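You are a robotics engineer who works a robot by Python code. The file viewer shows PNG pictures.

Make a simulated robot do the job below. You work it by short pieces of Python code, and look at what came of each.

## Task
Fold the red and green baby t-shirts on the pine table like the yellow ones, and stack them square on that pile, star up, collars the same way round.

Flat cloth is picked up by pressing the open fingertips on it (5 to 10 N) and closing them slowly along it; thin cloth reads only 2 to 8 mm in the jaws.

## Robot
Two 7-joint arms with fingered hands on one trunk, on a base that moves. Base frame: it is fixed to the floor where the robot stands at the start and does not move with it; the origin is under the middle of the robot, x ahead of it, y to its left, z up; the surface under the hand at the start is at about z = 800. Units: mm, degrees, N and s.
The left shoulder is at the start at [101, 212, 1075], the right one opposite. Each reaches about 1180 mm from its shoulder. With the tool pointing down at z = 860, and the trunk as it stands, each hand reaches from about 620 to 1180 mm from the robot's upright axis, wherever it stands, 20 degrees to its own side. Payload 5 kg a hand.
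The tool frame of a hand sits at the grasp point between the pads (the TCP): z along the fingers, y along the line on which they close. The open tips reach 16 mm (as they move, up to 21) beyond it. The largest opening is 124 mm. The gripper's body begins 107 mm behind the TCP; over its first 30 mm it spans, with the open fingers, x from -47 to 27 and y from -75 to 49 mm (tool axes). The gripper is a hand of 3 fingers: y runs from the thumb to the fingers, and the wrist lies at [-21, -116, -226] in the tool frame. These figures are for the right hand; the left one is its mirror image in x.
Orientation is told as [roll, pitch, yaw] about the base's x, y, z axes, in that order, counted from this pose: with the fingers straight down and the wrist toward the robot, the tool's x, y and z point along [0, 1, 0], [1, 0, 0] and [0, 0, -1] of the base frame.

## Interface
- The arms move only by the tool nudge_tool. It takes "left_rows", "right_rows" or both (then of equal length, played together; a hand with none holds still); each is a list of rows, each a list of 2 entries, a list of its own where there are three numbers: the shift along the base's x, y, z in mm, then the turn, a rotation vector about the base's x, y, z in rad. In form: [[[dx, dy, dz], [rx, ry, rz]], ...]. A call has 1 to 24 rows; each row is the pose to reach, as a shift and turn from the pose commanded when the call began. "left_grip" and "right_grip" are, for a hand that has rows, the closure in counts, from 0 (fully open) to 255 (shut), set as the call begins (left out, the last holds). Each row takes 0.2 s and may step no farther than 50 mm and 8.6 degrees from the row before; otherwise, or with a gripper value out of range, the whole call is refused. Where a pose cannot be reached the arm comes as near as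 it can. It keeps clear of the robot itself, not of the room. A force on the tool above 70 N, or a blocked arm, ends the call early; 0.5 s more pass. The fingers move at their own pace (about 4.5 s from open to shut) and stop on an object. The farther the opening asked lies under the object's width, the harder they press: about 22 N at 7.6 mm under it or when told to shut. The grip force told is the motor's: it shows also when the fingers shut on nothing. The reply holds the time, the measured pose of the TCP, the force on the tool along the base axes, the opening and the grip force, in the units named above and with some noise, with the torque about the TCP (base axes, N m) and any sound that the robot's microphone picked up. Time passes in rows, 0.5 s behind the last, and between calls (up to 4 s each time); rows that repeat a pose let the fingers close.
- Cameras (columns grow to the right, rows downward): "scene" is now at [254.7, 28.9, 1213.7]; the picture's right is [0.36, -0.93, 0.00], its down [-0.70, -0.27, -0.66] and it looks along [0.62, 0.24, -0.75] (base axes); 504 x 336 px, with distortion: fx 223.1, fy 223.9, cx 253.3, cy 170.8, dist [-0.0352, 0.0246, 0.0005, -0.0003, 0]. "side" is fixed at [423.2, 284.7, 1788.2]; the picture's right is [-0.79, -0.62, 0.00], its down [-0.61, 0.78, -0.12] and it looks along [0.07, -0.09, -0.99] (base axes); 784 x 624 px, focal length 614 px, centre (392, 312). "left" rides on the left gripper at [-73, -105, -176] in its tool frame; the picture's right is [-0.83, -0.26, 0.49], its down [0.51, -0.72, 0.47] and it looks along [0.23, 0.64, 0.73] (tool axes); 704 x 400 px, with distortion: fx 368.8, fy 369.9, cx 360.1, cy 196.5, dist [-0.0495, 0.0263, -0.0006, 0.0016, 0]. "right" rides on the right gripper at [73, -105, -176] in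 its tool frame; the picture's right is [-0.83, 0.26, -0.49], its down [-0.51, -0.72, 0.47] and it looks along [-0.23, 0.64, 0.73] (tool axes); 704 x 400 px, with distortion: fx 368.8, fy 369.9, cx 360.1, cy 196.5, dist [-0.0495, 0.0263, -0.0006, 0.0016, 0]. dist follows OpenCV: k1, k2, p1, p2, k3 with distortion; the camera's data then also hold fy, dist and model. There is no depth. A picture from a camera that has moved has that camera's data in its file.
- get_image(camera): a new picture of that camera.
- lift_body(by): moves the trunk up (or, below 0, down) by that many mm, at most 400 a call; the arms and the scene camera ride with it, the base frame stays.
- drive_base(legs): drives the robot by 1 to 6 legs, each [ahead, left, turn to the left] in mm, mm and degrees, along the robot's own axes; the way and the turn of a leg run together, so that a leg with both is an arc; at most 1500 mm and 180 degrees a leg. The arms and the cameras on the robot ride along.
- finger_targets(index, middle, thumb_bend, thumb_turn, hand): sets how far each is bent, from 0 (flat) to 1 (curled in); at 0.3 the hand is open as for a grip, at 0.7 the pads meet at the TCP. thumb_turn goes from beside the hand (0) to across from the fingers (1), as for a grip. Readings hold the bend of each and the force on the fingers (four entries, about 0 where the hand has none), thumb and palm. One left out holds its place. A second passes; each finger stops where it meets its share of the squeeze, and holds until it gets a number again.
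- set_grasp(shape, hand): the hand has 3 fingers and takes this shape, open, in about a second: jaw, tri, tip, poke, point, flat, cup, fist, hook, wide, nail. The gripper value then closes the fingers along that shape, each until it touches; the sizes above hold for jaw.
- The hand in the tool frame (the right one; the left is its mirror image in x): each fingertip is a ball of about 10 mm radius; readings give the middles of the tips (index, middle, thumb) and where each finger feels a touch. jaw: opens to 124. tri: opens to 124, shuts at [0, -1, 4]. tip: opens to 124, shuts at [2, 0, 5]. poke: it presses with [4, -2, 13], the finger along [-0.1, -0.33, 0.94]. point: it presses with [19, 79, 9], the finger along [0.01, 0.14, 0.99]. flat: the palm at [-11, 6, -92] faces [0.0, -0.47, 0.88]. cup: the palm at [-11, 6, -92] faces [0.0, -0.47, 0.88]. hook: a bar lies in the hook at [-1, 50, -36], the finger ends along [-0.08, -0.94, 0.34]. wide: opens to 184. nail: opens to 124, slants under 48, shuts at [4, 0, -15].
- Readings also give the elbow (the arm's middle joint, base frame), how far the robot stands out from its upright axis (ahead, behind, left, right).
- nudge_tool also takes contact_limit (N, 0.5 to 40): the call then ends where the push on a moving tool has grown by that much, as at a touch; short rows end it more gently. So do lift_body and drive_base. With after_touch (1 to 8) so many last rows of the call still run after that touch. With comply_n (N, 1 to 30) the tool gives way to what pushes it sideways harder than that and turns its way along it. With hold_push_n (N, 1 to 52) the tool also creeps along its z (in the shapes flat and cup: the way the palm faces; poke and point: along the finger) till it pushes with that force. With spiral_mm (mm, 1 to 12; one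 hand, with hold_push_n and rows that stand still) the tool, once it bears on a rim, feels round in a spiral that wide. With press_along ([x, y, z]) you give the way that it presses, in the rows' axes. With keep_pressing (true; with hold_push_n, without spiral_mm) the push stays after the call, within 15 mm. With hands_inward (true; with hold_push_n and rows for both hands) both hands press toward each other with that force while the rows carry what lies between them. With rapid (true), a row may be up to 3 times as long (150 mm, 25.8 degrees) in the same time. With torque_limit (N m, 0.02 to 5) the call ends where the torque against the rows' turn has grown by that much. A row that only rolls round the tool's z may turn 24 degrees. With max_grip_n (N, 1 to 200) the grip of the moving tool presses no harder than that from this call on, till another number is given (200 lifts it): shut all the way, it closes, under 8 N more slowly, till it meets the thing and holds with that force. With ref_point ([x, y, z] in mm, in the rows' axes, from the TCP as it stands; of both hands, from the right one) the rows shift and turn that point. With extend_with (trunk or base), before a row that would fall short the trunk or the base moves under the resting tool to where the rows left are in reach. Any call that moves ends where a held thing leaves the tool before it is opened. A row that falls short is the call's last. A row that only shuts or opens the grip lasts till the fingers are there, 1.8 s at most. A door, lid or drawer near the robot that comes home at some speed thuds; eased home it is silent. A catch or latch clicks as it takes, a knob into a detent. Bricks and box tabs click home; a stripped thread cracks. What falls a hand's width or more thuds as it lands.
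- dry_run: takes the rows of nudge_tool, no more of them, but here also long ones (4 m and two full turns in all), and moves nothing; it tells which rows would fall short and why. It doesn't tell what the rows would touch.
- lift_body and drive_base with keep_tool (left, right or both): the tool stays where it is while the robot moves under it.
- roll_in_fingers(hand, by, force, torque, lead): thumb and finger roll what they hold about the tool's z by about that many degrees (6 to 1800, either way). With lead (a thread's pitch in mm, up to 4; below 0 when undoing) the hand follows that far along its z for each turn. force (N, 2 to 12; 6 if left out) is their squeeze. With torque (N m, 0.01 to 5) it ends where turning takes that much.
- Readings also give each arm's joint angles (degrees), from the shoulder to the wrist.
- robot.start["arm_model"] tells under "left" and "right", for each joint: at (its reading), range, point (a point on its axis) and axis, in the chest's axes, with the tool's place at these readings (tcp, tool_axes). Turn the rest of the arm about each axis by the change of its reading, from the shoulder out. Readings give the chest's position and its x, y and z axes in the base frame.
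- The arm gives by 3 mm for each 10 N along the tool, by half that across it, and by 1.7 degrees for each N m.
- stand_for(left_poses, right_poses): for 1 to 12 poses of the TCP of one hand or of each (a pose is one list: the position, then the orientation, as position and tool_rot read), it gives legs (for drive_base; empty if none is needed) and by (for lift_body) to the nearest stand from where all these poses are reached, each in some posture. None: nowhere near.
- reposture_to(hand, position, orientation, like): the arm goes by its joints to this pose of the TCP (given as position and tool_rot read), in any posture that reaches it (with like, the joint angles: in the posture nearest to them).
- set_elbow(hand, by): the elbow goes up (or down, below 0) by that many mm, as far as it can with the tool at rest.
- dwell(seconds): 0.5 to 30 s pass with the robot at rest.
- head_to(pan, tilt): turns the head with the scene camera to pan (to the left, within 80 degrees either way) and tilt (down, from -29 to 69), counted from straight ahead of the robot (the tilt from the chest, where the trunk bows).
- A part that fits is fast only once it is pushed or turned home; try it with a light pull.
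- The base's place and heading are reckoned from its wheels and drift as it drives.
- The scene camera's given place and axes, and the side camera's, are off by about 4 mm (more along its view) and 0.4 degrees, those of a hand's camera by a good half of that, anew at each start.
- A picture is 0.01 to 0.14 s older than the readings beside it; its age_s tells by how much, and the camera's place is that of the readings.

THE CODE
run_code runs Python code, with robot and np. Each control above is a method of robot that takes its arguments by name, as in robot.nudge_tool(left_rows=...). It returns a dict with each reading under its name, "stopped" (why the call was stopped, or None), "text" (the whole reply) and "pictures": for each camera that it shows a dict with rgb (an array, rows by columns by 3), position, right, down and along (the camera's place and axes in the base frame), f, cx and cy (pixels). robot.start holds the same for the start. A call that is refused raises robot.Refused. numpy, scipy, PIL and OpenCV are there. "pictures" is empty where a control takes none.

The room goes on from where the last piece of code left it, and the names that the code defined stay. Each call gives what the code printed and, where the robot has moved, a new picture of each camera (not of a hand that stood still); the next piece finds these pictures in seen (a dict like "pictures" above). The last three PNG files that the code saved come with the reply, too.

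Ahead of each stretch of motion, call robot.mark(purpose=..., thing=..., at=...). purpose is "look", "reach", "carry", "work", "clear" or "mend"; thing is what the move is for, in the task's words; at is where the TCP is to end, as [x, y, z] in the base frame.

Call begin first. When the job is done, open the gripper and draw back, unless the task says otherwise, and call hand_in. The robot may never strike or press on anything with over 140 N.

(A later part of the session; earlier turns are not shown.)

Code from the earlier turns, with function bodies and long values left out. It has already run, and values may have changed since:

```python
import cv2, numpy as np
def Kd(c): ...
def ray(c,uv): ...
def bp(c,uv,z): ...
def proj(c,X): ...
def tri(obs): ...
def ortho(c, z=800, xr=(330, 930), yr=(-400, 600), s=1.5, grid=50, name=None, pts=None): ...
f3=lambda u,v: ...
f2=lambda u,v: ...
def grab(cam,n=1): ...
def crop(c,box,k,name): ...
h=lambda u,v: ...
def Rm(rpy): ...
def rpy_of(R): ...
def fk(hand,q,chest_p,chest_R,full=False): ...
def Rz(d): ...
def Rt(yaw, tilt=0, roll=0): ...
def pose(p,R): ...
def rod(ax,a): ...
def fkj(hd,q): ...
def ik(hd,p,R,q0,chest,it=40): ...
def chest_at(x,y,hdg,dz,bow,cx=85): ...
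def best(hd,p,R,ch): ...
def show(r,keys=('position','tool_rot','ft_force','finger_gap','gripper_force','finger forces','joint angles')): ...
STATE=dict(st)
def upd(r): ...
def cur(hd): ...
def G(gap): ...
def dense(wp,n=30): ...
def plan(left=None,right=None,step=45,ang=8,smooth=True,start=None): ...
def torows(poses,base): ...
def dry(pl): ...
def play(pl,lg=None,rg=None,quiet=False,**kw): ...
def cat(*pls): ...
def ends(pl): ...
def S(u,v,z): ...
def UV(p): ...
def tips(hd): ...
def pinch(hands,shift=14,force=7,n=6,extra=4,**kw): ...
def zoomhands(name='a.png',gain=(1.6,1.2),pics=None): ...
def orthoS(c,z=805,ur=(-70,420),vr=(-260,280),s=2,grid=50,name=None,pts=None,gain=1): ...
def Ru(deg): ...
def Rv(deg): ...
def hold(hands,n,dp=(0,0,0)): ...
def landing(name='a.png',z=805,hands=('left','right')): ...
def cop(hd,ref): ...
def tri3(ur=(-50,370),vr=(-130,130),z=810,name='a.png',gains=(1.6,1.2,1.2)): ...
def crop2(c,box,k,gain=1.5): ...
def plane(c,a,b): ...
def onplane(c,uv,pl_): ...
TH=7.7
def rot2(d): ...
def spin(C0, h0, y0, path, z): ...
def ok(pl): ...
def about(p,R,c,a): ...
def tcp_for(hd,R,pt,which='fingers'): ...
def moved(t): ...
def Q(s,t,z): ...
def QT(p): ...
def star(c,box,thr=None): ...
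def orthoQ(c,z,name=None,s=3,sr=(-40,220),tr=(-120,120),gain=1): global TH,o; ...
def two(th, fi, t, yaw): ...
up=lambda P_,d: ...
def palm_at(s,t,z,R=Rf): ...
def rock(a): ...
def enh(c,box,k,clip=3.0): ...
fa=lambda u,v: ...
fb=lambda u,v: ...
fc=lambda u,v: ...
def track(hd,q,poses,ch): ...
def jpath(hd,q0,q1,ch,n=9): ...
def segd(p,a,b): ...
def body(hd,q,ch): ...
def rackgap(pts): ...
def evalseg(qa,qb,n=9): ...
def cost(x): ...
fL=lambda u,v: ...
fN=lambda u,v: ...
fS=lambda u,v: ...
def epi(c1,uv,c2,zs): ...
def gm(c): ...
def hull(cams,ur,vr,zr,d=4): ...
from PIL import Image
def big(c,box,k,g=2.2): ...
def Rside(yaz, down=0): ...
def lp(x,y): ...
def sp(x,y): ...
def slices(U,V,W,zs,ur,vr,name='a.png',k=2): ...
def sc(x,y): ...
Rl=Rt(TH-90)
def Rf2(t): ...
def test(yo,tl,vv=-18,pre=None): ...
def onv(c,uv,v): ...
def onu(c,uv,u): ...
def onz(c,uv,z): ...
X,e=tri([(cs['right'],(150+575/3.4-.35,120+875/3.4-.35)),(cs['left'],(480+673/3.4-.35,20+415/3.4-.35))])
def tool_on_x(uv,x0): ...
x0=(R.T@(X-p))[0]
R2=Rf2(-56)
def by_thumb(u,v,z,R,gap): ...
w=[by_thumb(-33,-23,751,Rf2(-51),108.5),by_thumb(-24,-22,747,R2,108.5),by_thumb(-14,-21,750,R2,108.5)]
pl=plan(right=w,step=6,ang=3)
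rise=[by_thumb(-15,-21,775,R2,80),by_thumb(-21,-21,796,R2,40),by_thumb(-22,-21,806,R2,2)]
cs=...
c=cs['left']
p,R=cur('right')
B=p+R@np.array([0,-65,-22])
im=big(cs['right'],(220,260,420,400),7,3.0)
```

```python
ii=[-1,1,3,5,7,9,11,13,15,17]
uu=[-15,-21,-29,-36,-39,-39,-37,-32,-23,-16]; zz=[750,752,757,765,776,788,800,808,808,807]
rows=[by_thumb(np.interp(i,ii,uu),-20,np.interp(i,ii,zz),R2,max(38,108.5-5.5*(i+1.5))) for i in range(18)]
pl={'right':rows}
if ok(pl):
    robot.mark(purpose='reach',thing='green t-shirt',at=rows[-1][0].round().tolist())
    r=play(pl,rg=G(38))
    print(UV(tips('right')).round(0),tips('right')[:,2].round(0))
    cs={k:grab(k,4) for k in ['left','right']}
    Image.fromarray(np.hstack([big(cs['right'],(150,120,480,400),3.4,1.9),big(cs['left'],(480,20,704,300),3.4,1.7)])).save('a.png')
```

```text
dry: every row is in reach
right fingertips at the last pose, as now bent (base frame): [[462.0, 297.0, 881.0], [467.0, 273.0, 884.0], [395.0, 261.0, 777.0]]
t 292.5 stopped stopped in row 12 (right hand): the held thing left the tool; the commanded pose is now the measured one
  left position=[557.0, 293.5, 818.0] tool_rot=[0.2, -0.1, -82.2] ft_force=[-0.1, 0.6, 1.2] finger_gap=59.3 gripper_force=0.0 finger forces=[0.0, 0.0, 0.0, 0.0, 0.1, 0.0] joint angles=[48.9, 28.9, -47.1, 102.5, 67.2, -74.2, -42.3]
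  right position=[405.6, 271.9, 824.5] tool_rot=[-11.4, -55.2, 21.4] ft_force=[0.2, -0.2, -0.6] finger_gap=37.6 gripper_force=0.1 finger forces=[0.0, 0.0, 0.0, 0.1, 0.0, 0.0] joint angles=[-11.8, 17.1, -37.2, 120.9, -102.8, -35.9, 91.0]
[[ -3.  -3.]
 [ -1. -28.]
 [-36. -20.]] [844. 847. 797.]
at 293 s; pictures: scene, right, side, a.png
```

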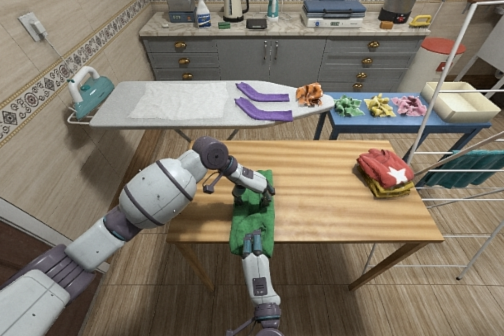

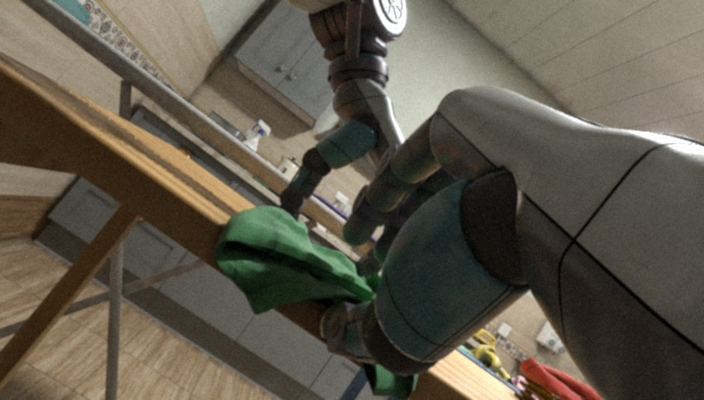

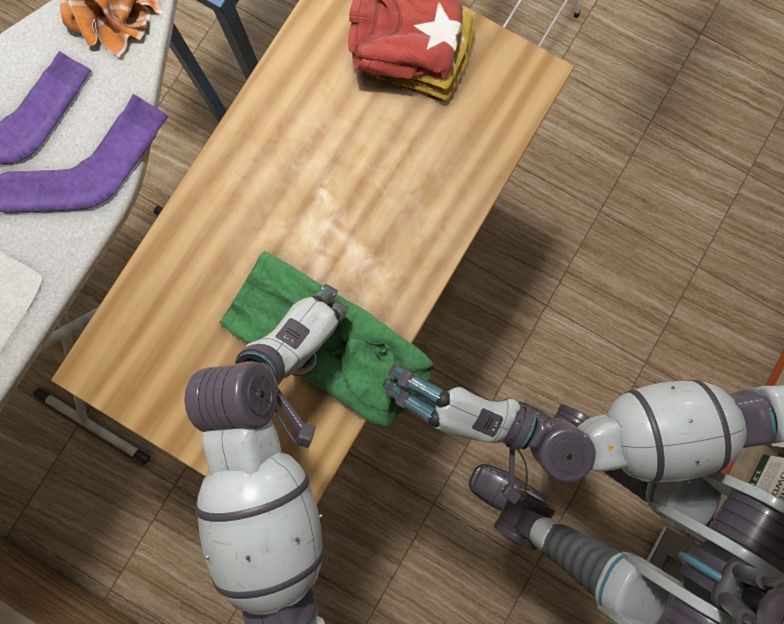

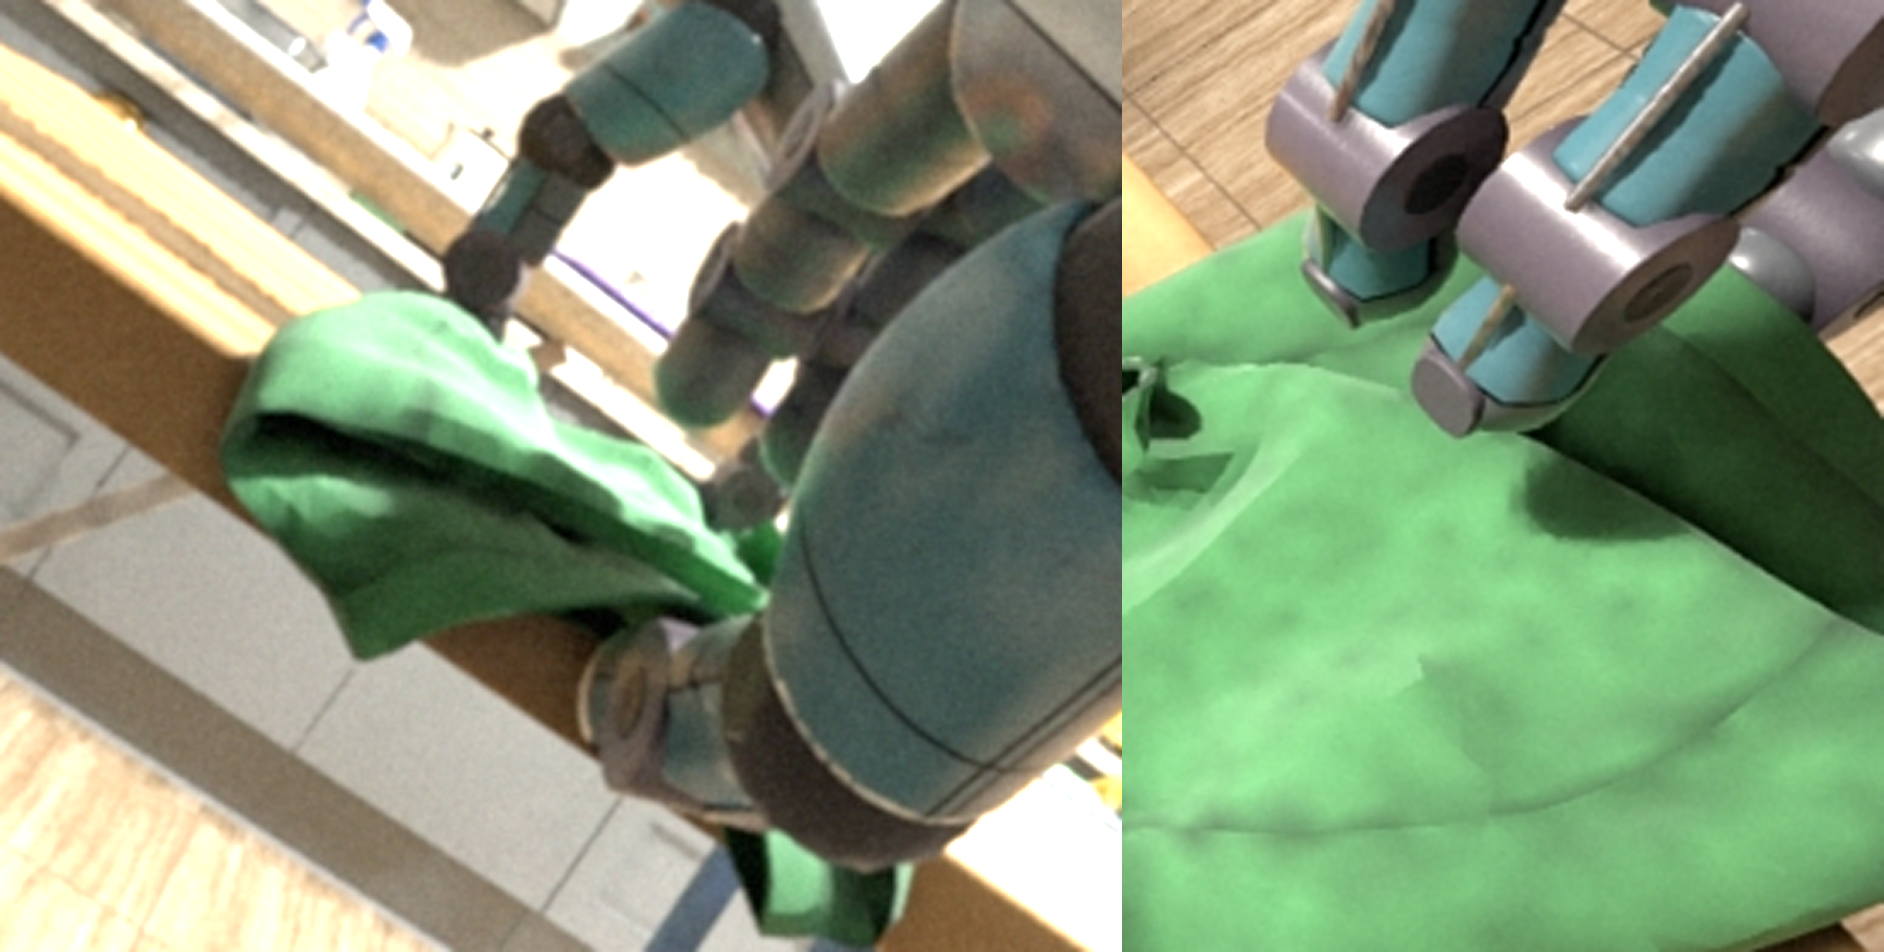

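```python
c=cs['right']
for nm,(x,y) in [('back edge',(600,606)),('front edge',(605,635)),('front edge L',(560,617))]:
    print(nm,[onu(c,(150+x/3.4-.35,120+y/3.4-.35),u) for u in (-10,-20,-30,-42)])
Image.fromarray(big(grab('right',8),(250,250,400,360),9,3.0)).save('a.png')
for yo,t in [(8,-64),(8,-70),(8,-76),(0,-70)]:
    R3=Rv(t)@Rt(TH+yo)
    w=[by_thumb(-32,-20,790,R3,38),by_thumb(-15,-20,790,R3,38),by_thumb(-14,-20,812,R3,38),by_thumb(8,-20,816,R3,38),by_thumb(8,-20,816,R3,8)]
    print(yo,t,robot.dry_run(right_rows=torows(w,cur('right')))['text'].split('\n')[0][:200])
for yo,t in [(20,-70),(30,-70)]:
    R3=Rt(TH+yo,t)
    w=[by_thumb(-32,-20,790,R3,38),by_thumb(-15,-20,790,R3,38),by_thumb(-14,-20,812,R3,38),by_thumb(8,-20,816,R3,38),by_thumb(8,-20,816,R3,8)]
    print('Rt',yo,t,robot.dry_run(right_rows=torows(w,cur('right')))['text'].split('\n')[0][:200])
```

```text
back edge [[-10.0, -9.0, 801], [-20.0, -7.0, 802], [-30.0, -5.0, 803], [-42.0, -2.0, 805]]
front edge [[-10.0, -13.0, 797], [-20.0, -11.0, 798], [-30.0, -8.0, 800], [-42.0, -5.0, 802]]
front edge L [[-10.0, -5.0, 795], [-20.0, -3.0, 797], [-30.0, -0.0, 798], [-42.0, 2.0, 800]]
8 -64 every row is in reach
8 -70 every row is in reach
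8 -76 every row is in reach
0 -70 every row is in reach
Rt 20 -70 every row is in reach
Rt 30 -70 every row is in reach
at 293 s; pictures: scene, side, a.png
```

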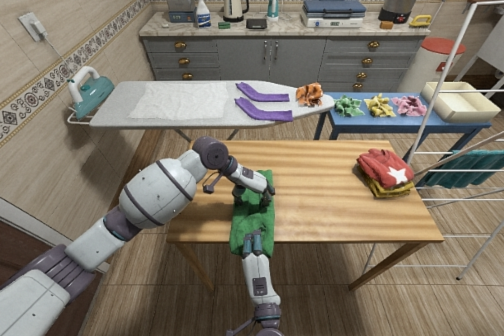

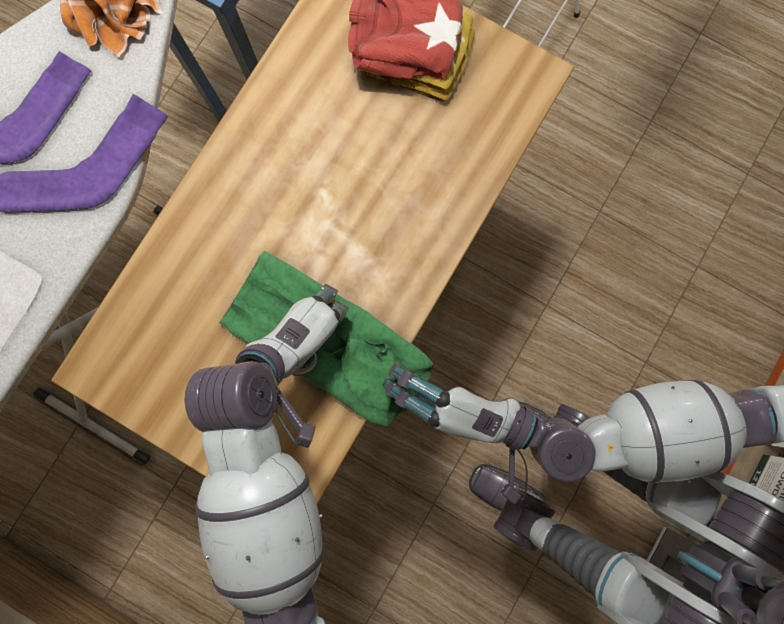

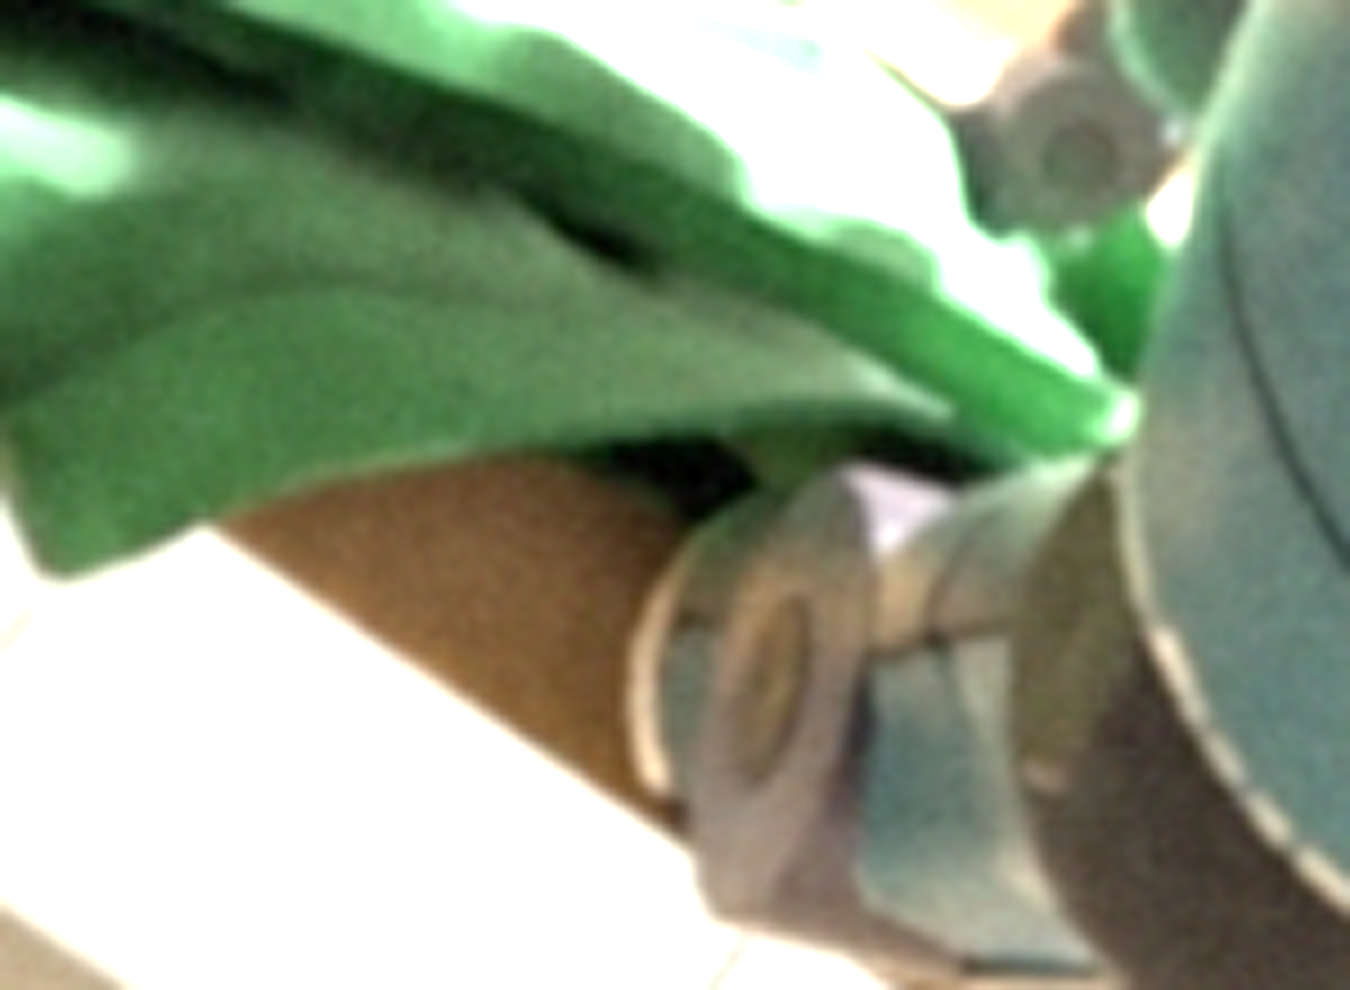

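```python
Y0=Rt(TH+3); R3=Rf2(-74)
w=[by_thumb(-36,-20,793,Rv(-68)@Rt(TH+5),38),by_thumb(-29,-20,788,R3,38),by_thumb(-17,-20,788,R3,38),by_thumb(-16,-20,800,R3,38),by_thumb(-15,-20,815,R3,38),by_thumb(-3,-20,818,R3,38),by_thumb(8,-20,817,R3,38)]
pl=plan(right=w,step=7,ang=4)
print(len(pl['right']))
if ok(pl):
    robot.mark(purpose='reach',thing='green t-shirt',at=w[-1][0].round().tolist())
    r=play(pl)
    print(UV(tips('right')).round(0),tips('right')[:,2].round(0))
    cs={k:grab(k,4) for k in ['left','right']}
    Image.fromarray(np.hstack([big(cs['right'],(150,120,480,400),3.4,2.2),big(cs['left'],(480,20,704,300),3.4,1.7)])).save('a.png')
```

```text
14
dry: every row is in reach
right fingertips at the last pose, as now bent (base frame): [[452.0, 285.0, 872.0], [456.0, 261.0, 873.0], [437.0, 271.0, 816.0]]
t 296.4 stopped None
  left position=[556.8, 293.2, 817.9] tool_rot=[0.2, -0.1, -82.3] ft_force=[-0.7, 0.0, 1.2] finger_gap=60.0 gripper_force=0.1 finger forces=[0.1, 0.1, 0.0, 0.0, 0.0, 0.2] joint angles=[48.8, 28.9, -47.1, 102.3, 67.3, -74.2, -42.4]
  right position=[440.9, 273.2, 846.7] tool_rot=[-10.5, -73.7, 18.5] ft_force=[-0.1, -0.6, -0.8] finger_gap=37.6 gripper_force=0.0 finger forces=[0.0, 0.0, 0.1, 0.0, 0.0, 0.0] joint angles=[-1.8, 20.7, -43.9, 110.6, -122.3, -52.9, 114.1]
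[[ 25.  -9.]
 [ 25. -34.]
 [  8. -21.]] [872. 874. 816.]
at 296 s; pictures: scene, right, side, a.png
```

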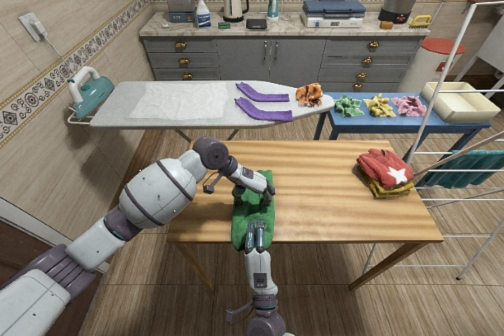

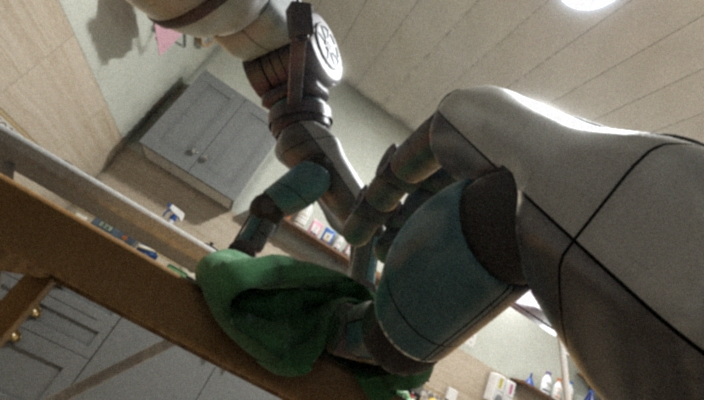

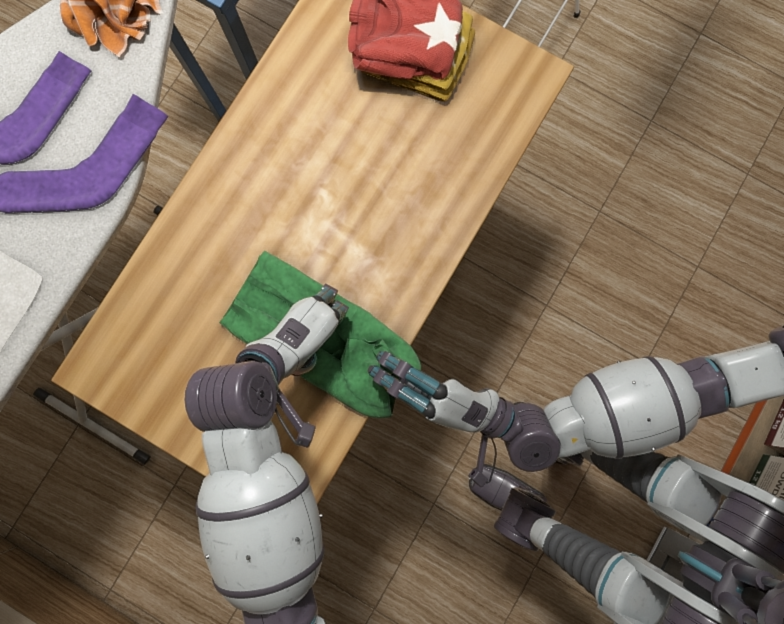

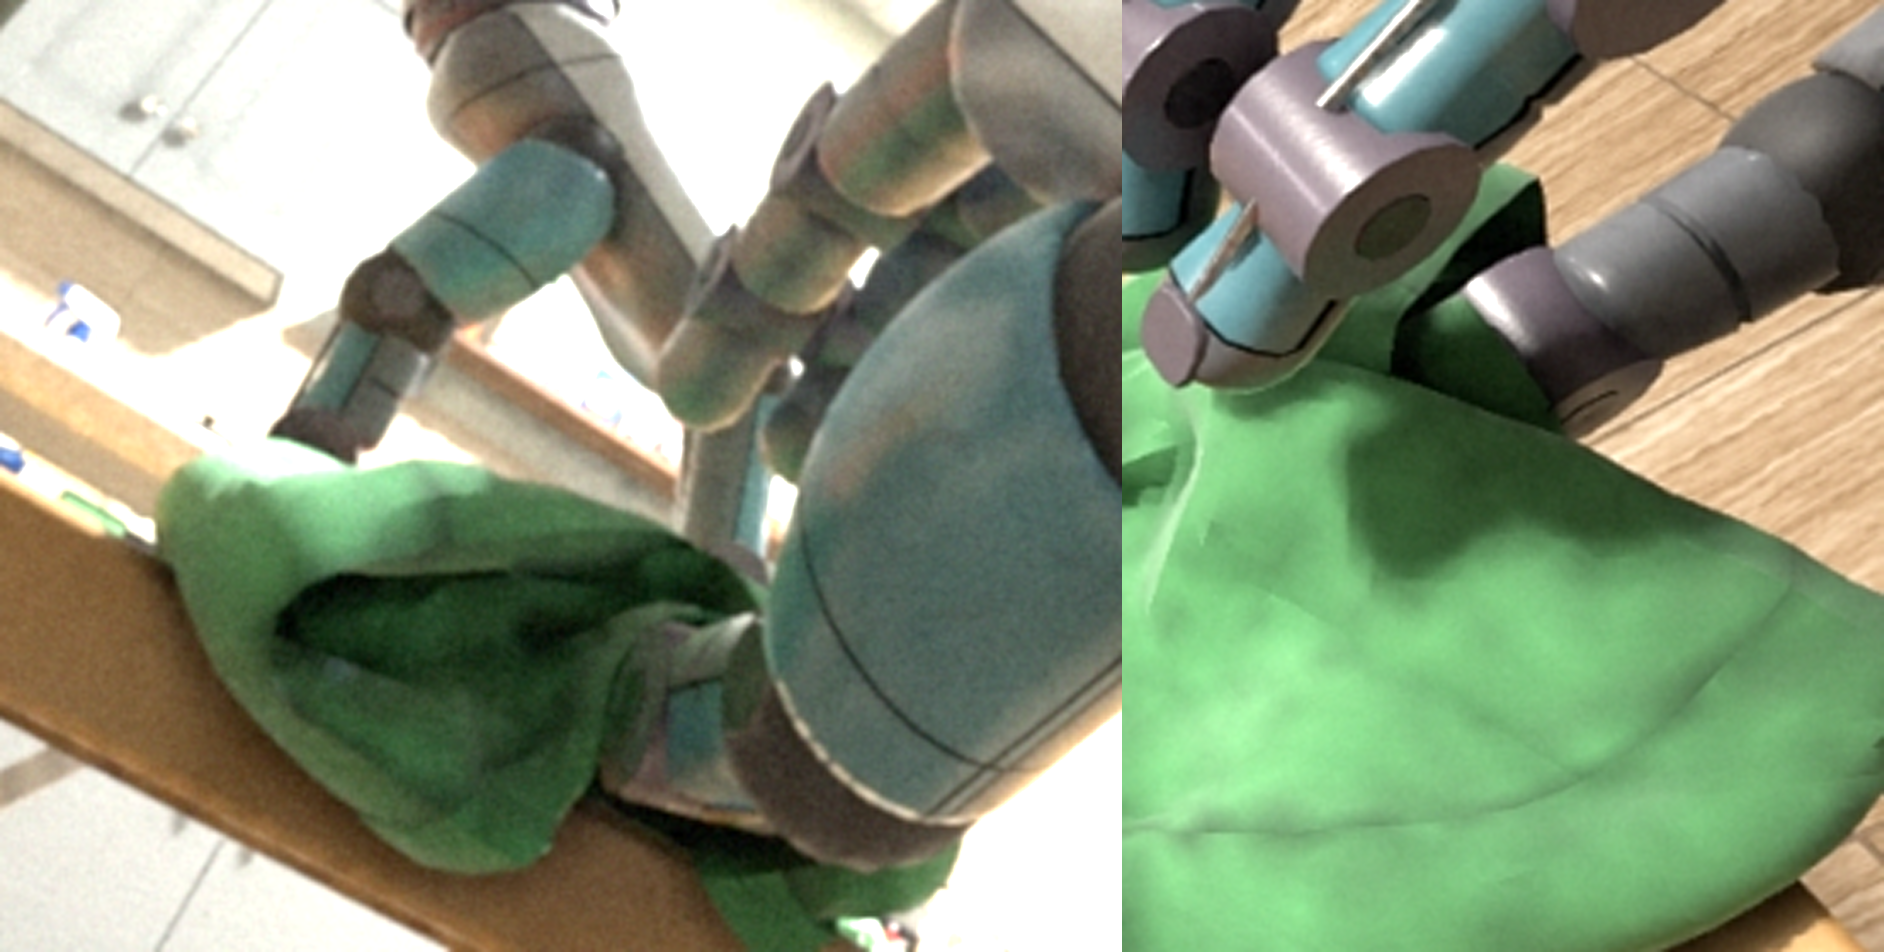

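```python
cs={k:grab(k,6) for k in ['scene','side','left','right']}
Image.fromarray(np.hstack([orthoS(cs[k],z,ur=(-80,120),vr=(-100,80),s=3.4,gain=g_,grid=20) for k,g_,z in (('side',1.7,820),('scene',1.9,820),('left',1.7,835))])).save('a.png')
Image.fromarray(big(cs['right'],(180,230,460,400),6,3.2)).save('b.png')
```

```text
at 296 s; pictures: a.png, b.png
```

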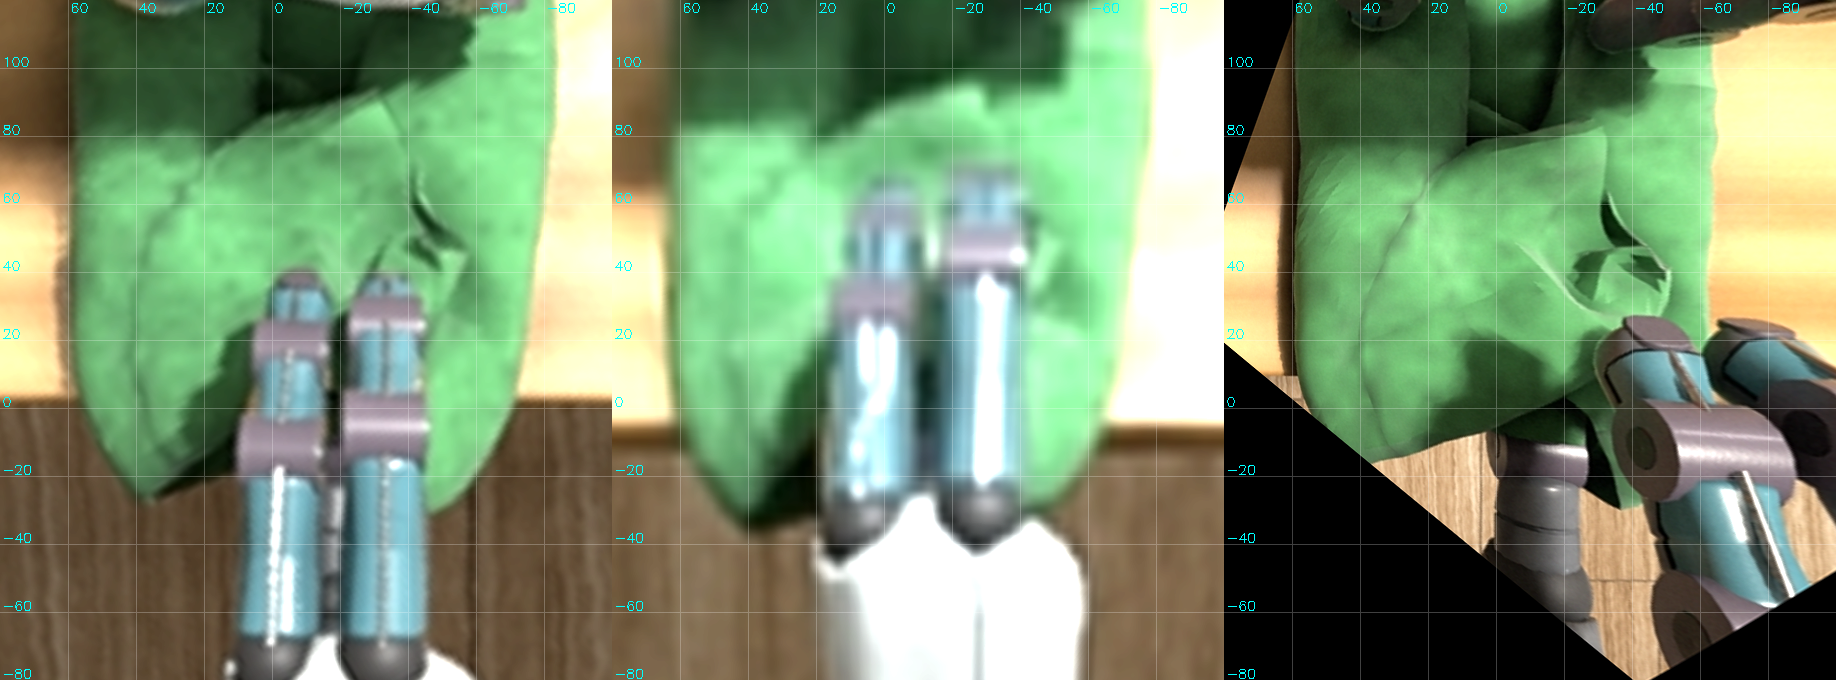

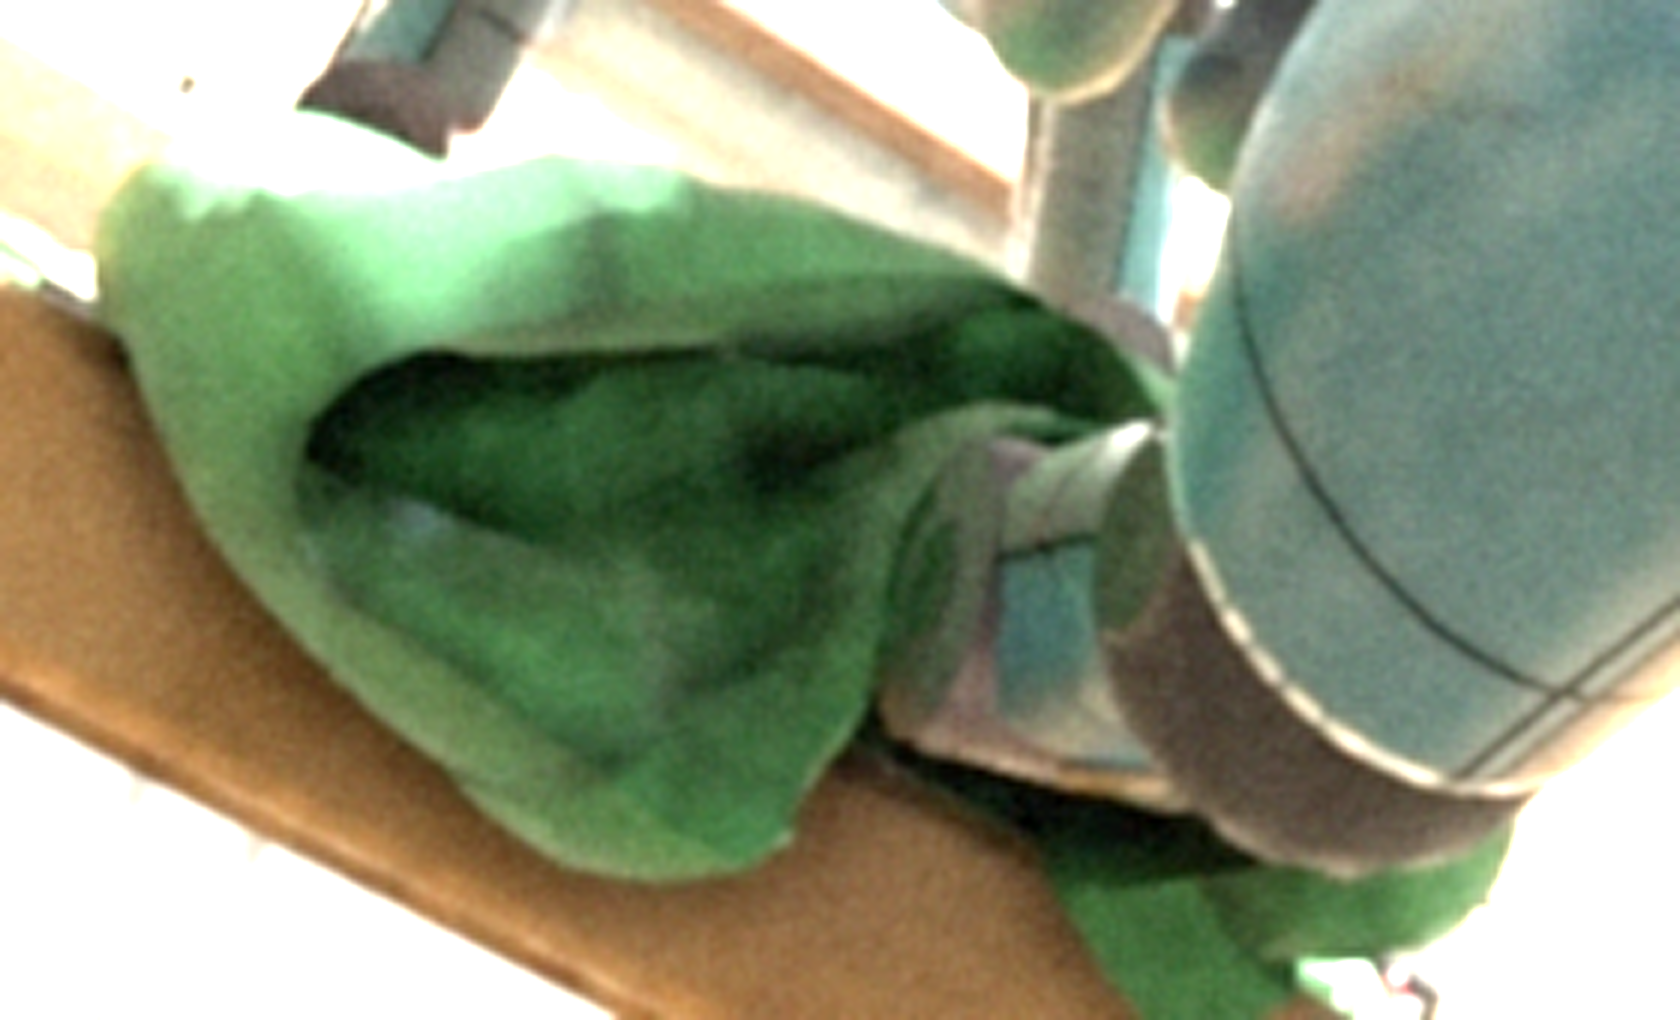

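```python
n=10
rows=[by_thumb(8+1*min(1,i/6),-20,816.5,Rf2(-74+12*min(1,(i+1)/7)),max(5,38-5.5*(i+1.5))) for i in range(n)]
pL,RL=cur('left')
L=plan(left=[(pL+[0,0,30],RL),(S(150,50,900),Rl),(S(185,190,905),Ru(-12)@Rl)],step=27)['left']
L=(L+[L[-1]]*n)[:n] if len(L)<=n else L
print(len(L))
rows=rows+[rows[-1]]*(len(L)-n)
pl={'left':L,'right':rows}
if ok(pl):
    robot.mark(purpose='reach',thing='green t-shirt',at=rows[-1][0].round().tolist())
    r=play(pl,rg=255,max_grip_n=12)
    print(STATE['right_fingertips'],UV(tips('right')).round(0),tips('right')[:,2].round(0))
    cs={k:grab(k,4) for k in ['left','right','side']}
    Image.fromarray(np.hstack([big(cs['right'],(150,120,480,400),3,2.2),orthoS(cs['side'],815,ur=(-90,330),vr=(-120,120),s=2,gain=1.6)])).save('a.png')
```

```text
10
dry: every row is in reach
left fingertips at the last pose, as now bent (base frame): [[580.0, 462.0, 908.0], [605.0, 465.0, 908.0], [579.0, 541.0, 892.0]]
right fingertips at the last pose, as now bent (base frame): [[457.0, 286.0, 852.0], [461.0, 261.0, 853.0], [430.0, 270.0, 801.0]]
t 299.5 stopped None
  left position=[583.3, 502.7, 904.9] tool_rot=[0.0, -11.7, -82.4] ft_force=[-0.6, 0.2, 0.0] finger_gap=60.2 gripper_force=0.1 finger forces=[0.0, 0.1, 0.0, 0.1, 0.0, 0.0] joint angles=[47.3, 43.1, -29.6, 96.5, 94.4, -79.2, -63.0]
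  right position=[440.0, 273.5, 829.2] tool_rot=[-5.7, -62.1, 14.5] ft_force=[0.0, -0.8, -0.6] finger_gap=0.0 gripper_force=11.9 finger forces=[0.0, 0.1, 0.1, 0.1, 0.0, 0.0] joint angles=[-6.5, 17.5, -38.7, 116.0, -110.0, -41.5, 102.9]
[[8.8, 5.7, 5.6], [-15.8, 6.1, 5.9], [0.2, -16.4, 5.3]] [[ 19. -10.]
 [ 20. -34.]
 [  9. -20.]] [831. 833. 812.]
at 299 s; pictures: scene, right, left, side, a.png
```

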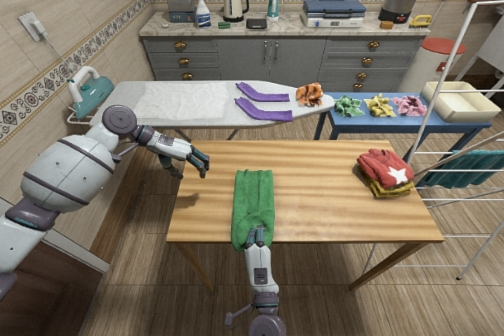

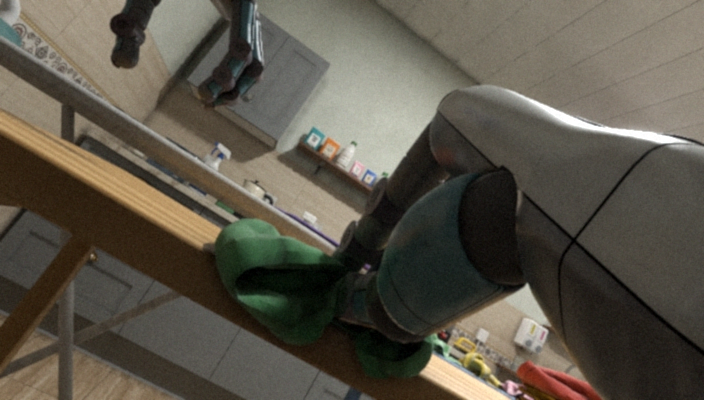

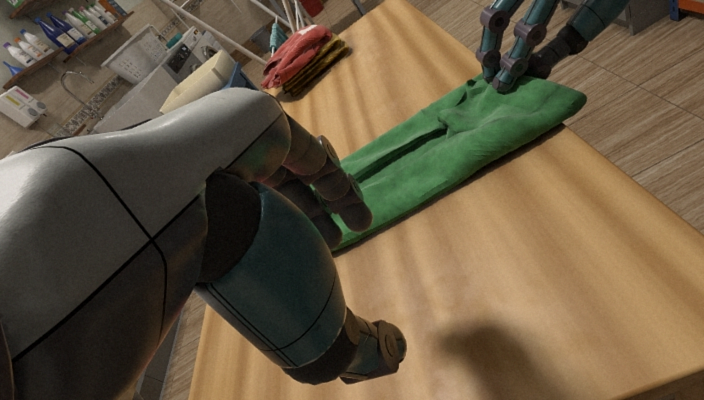

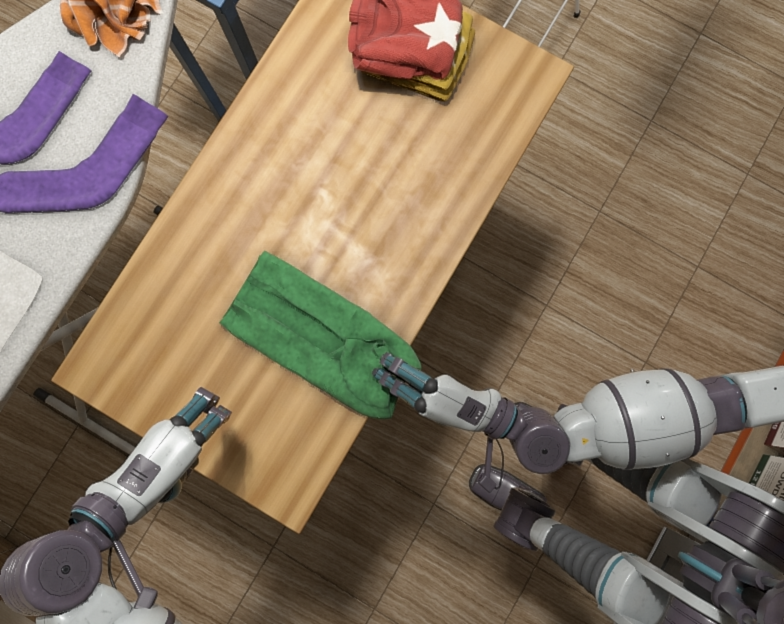

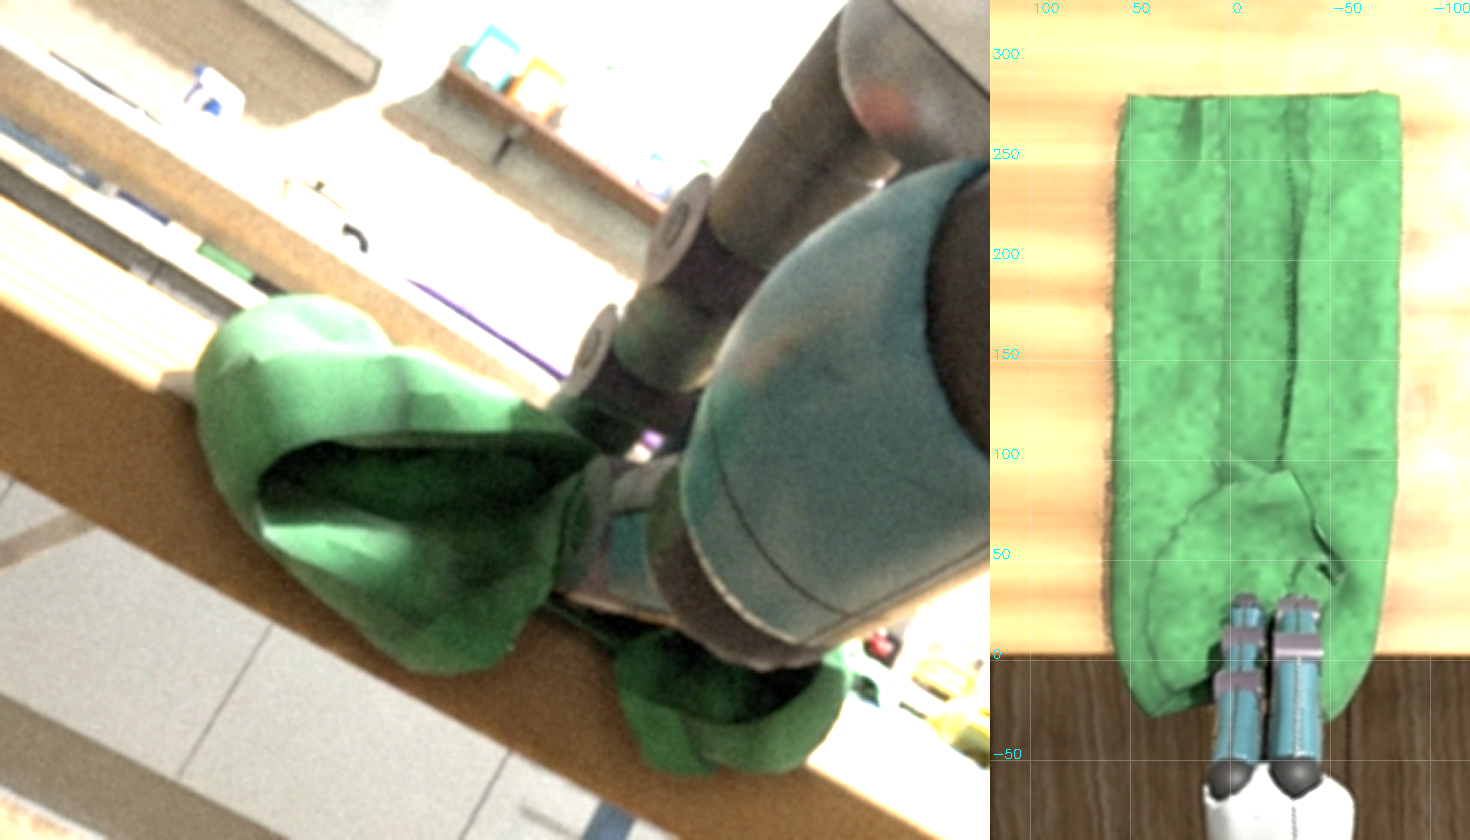

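```python
fo=[(S(28,-19,866),Rf2(-44)),(S(62,-19,903),Rf2(-20)),(S(115,-19,917),Rf2(6)),(S(168,-19,902),Rf2(32)),(S(208,-19,868),Rf2(54))]
pl=plan(right=fo,step=22,ang=7)
print(len(pl['right']))
if ok(pl):
    robot.mark(purpose='work',thing='green t-shirt',at=fo[-1][0].round().tolist())
    r=play(pl)
    cs={k:grab(k,4) for k in ['scene','side','left','right']}
    Image.fromarray(np.hstack([orthoS(cs[k],820,ur=(50,350),vr=(-120,100),s=2.6,gain=g_) for k,g_ in (('side',1.7),('scene',1.9),('right',1.7))])).save('a.png')
    Image.fromarray(big(cs['left'],(300,60,640,300),4,1.8)).save('b.png')
```

```text
17
dry: every row is in reach
right fingertips at the last pose, as now bent (base frame): [[632.0, 308.0, 860.0], [636.0, 284.0, 859.0], [622.0, 297.0, 878.0]]
t 303.3 stopped None
  left position=[584.0, 502.2, 904.2] tool_rot=[0.0, -11.7, -82.4] ft_force=[-0.4, 0.3, -0.1] finger_gap=60.2 gripper_force=0.0 finger forces=[0.0, 0.1, 0.0, 0.0, 0.0, 0.1] joint angles=[47.2, 43.0, -29.7, 96.3, 94.4, -79.2, -63.1]
  right position=[634.9, 299.5, 867.3] tool_rot=[3.7, 54.5, 12.5] ft_force=[0.4, 0.2, -0.4] finger_gap=0.0 gripper_force=11.9 finger forces=[0.1, 0.0, 0.0, 0.0, 0.0, 0.0] joint angles=[64.2, 10.9, -43.0, 71.8, 50.1, -115.3, 38.2]
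at 304 s; pictures: scene, right, side, a.png, b.png
```

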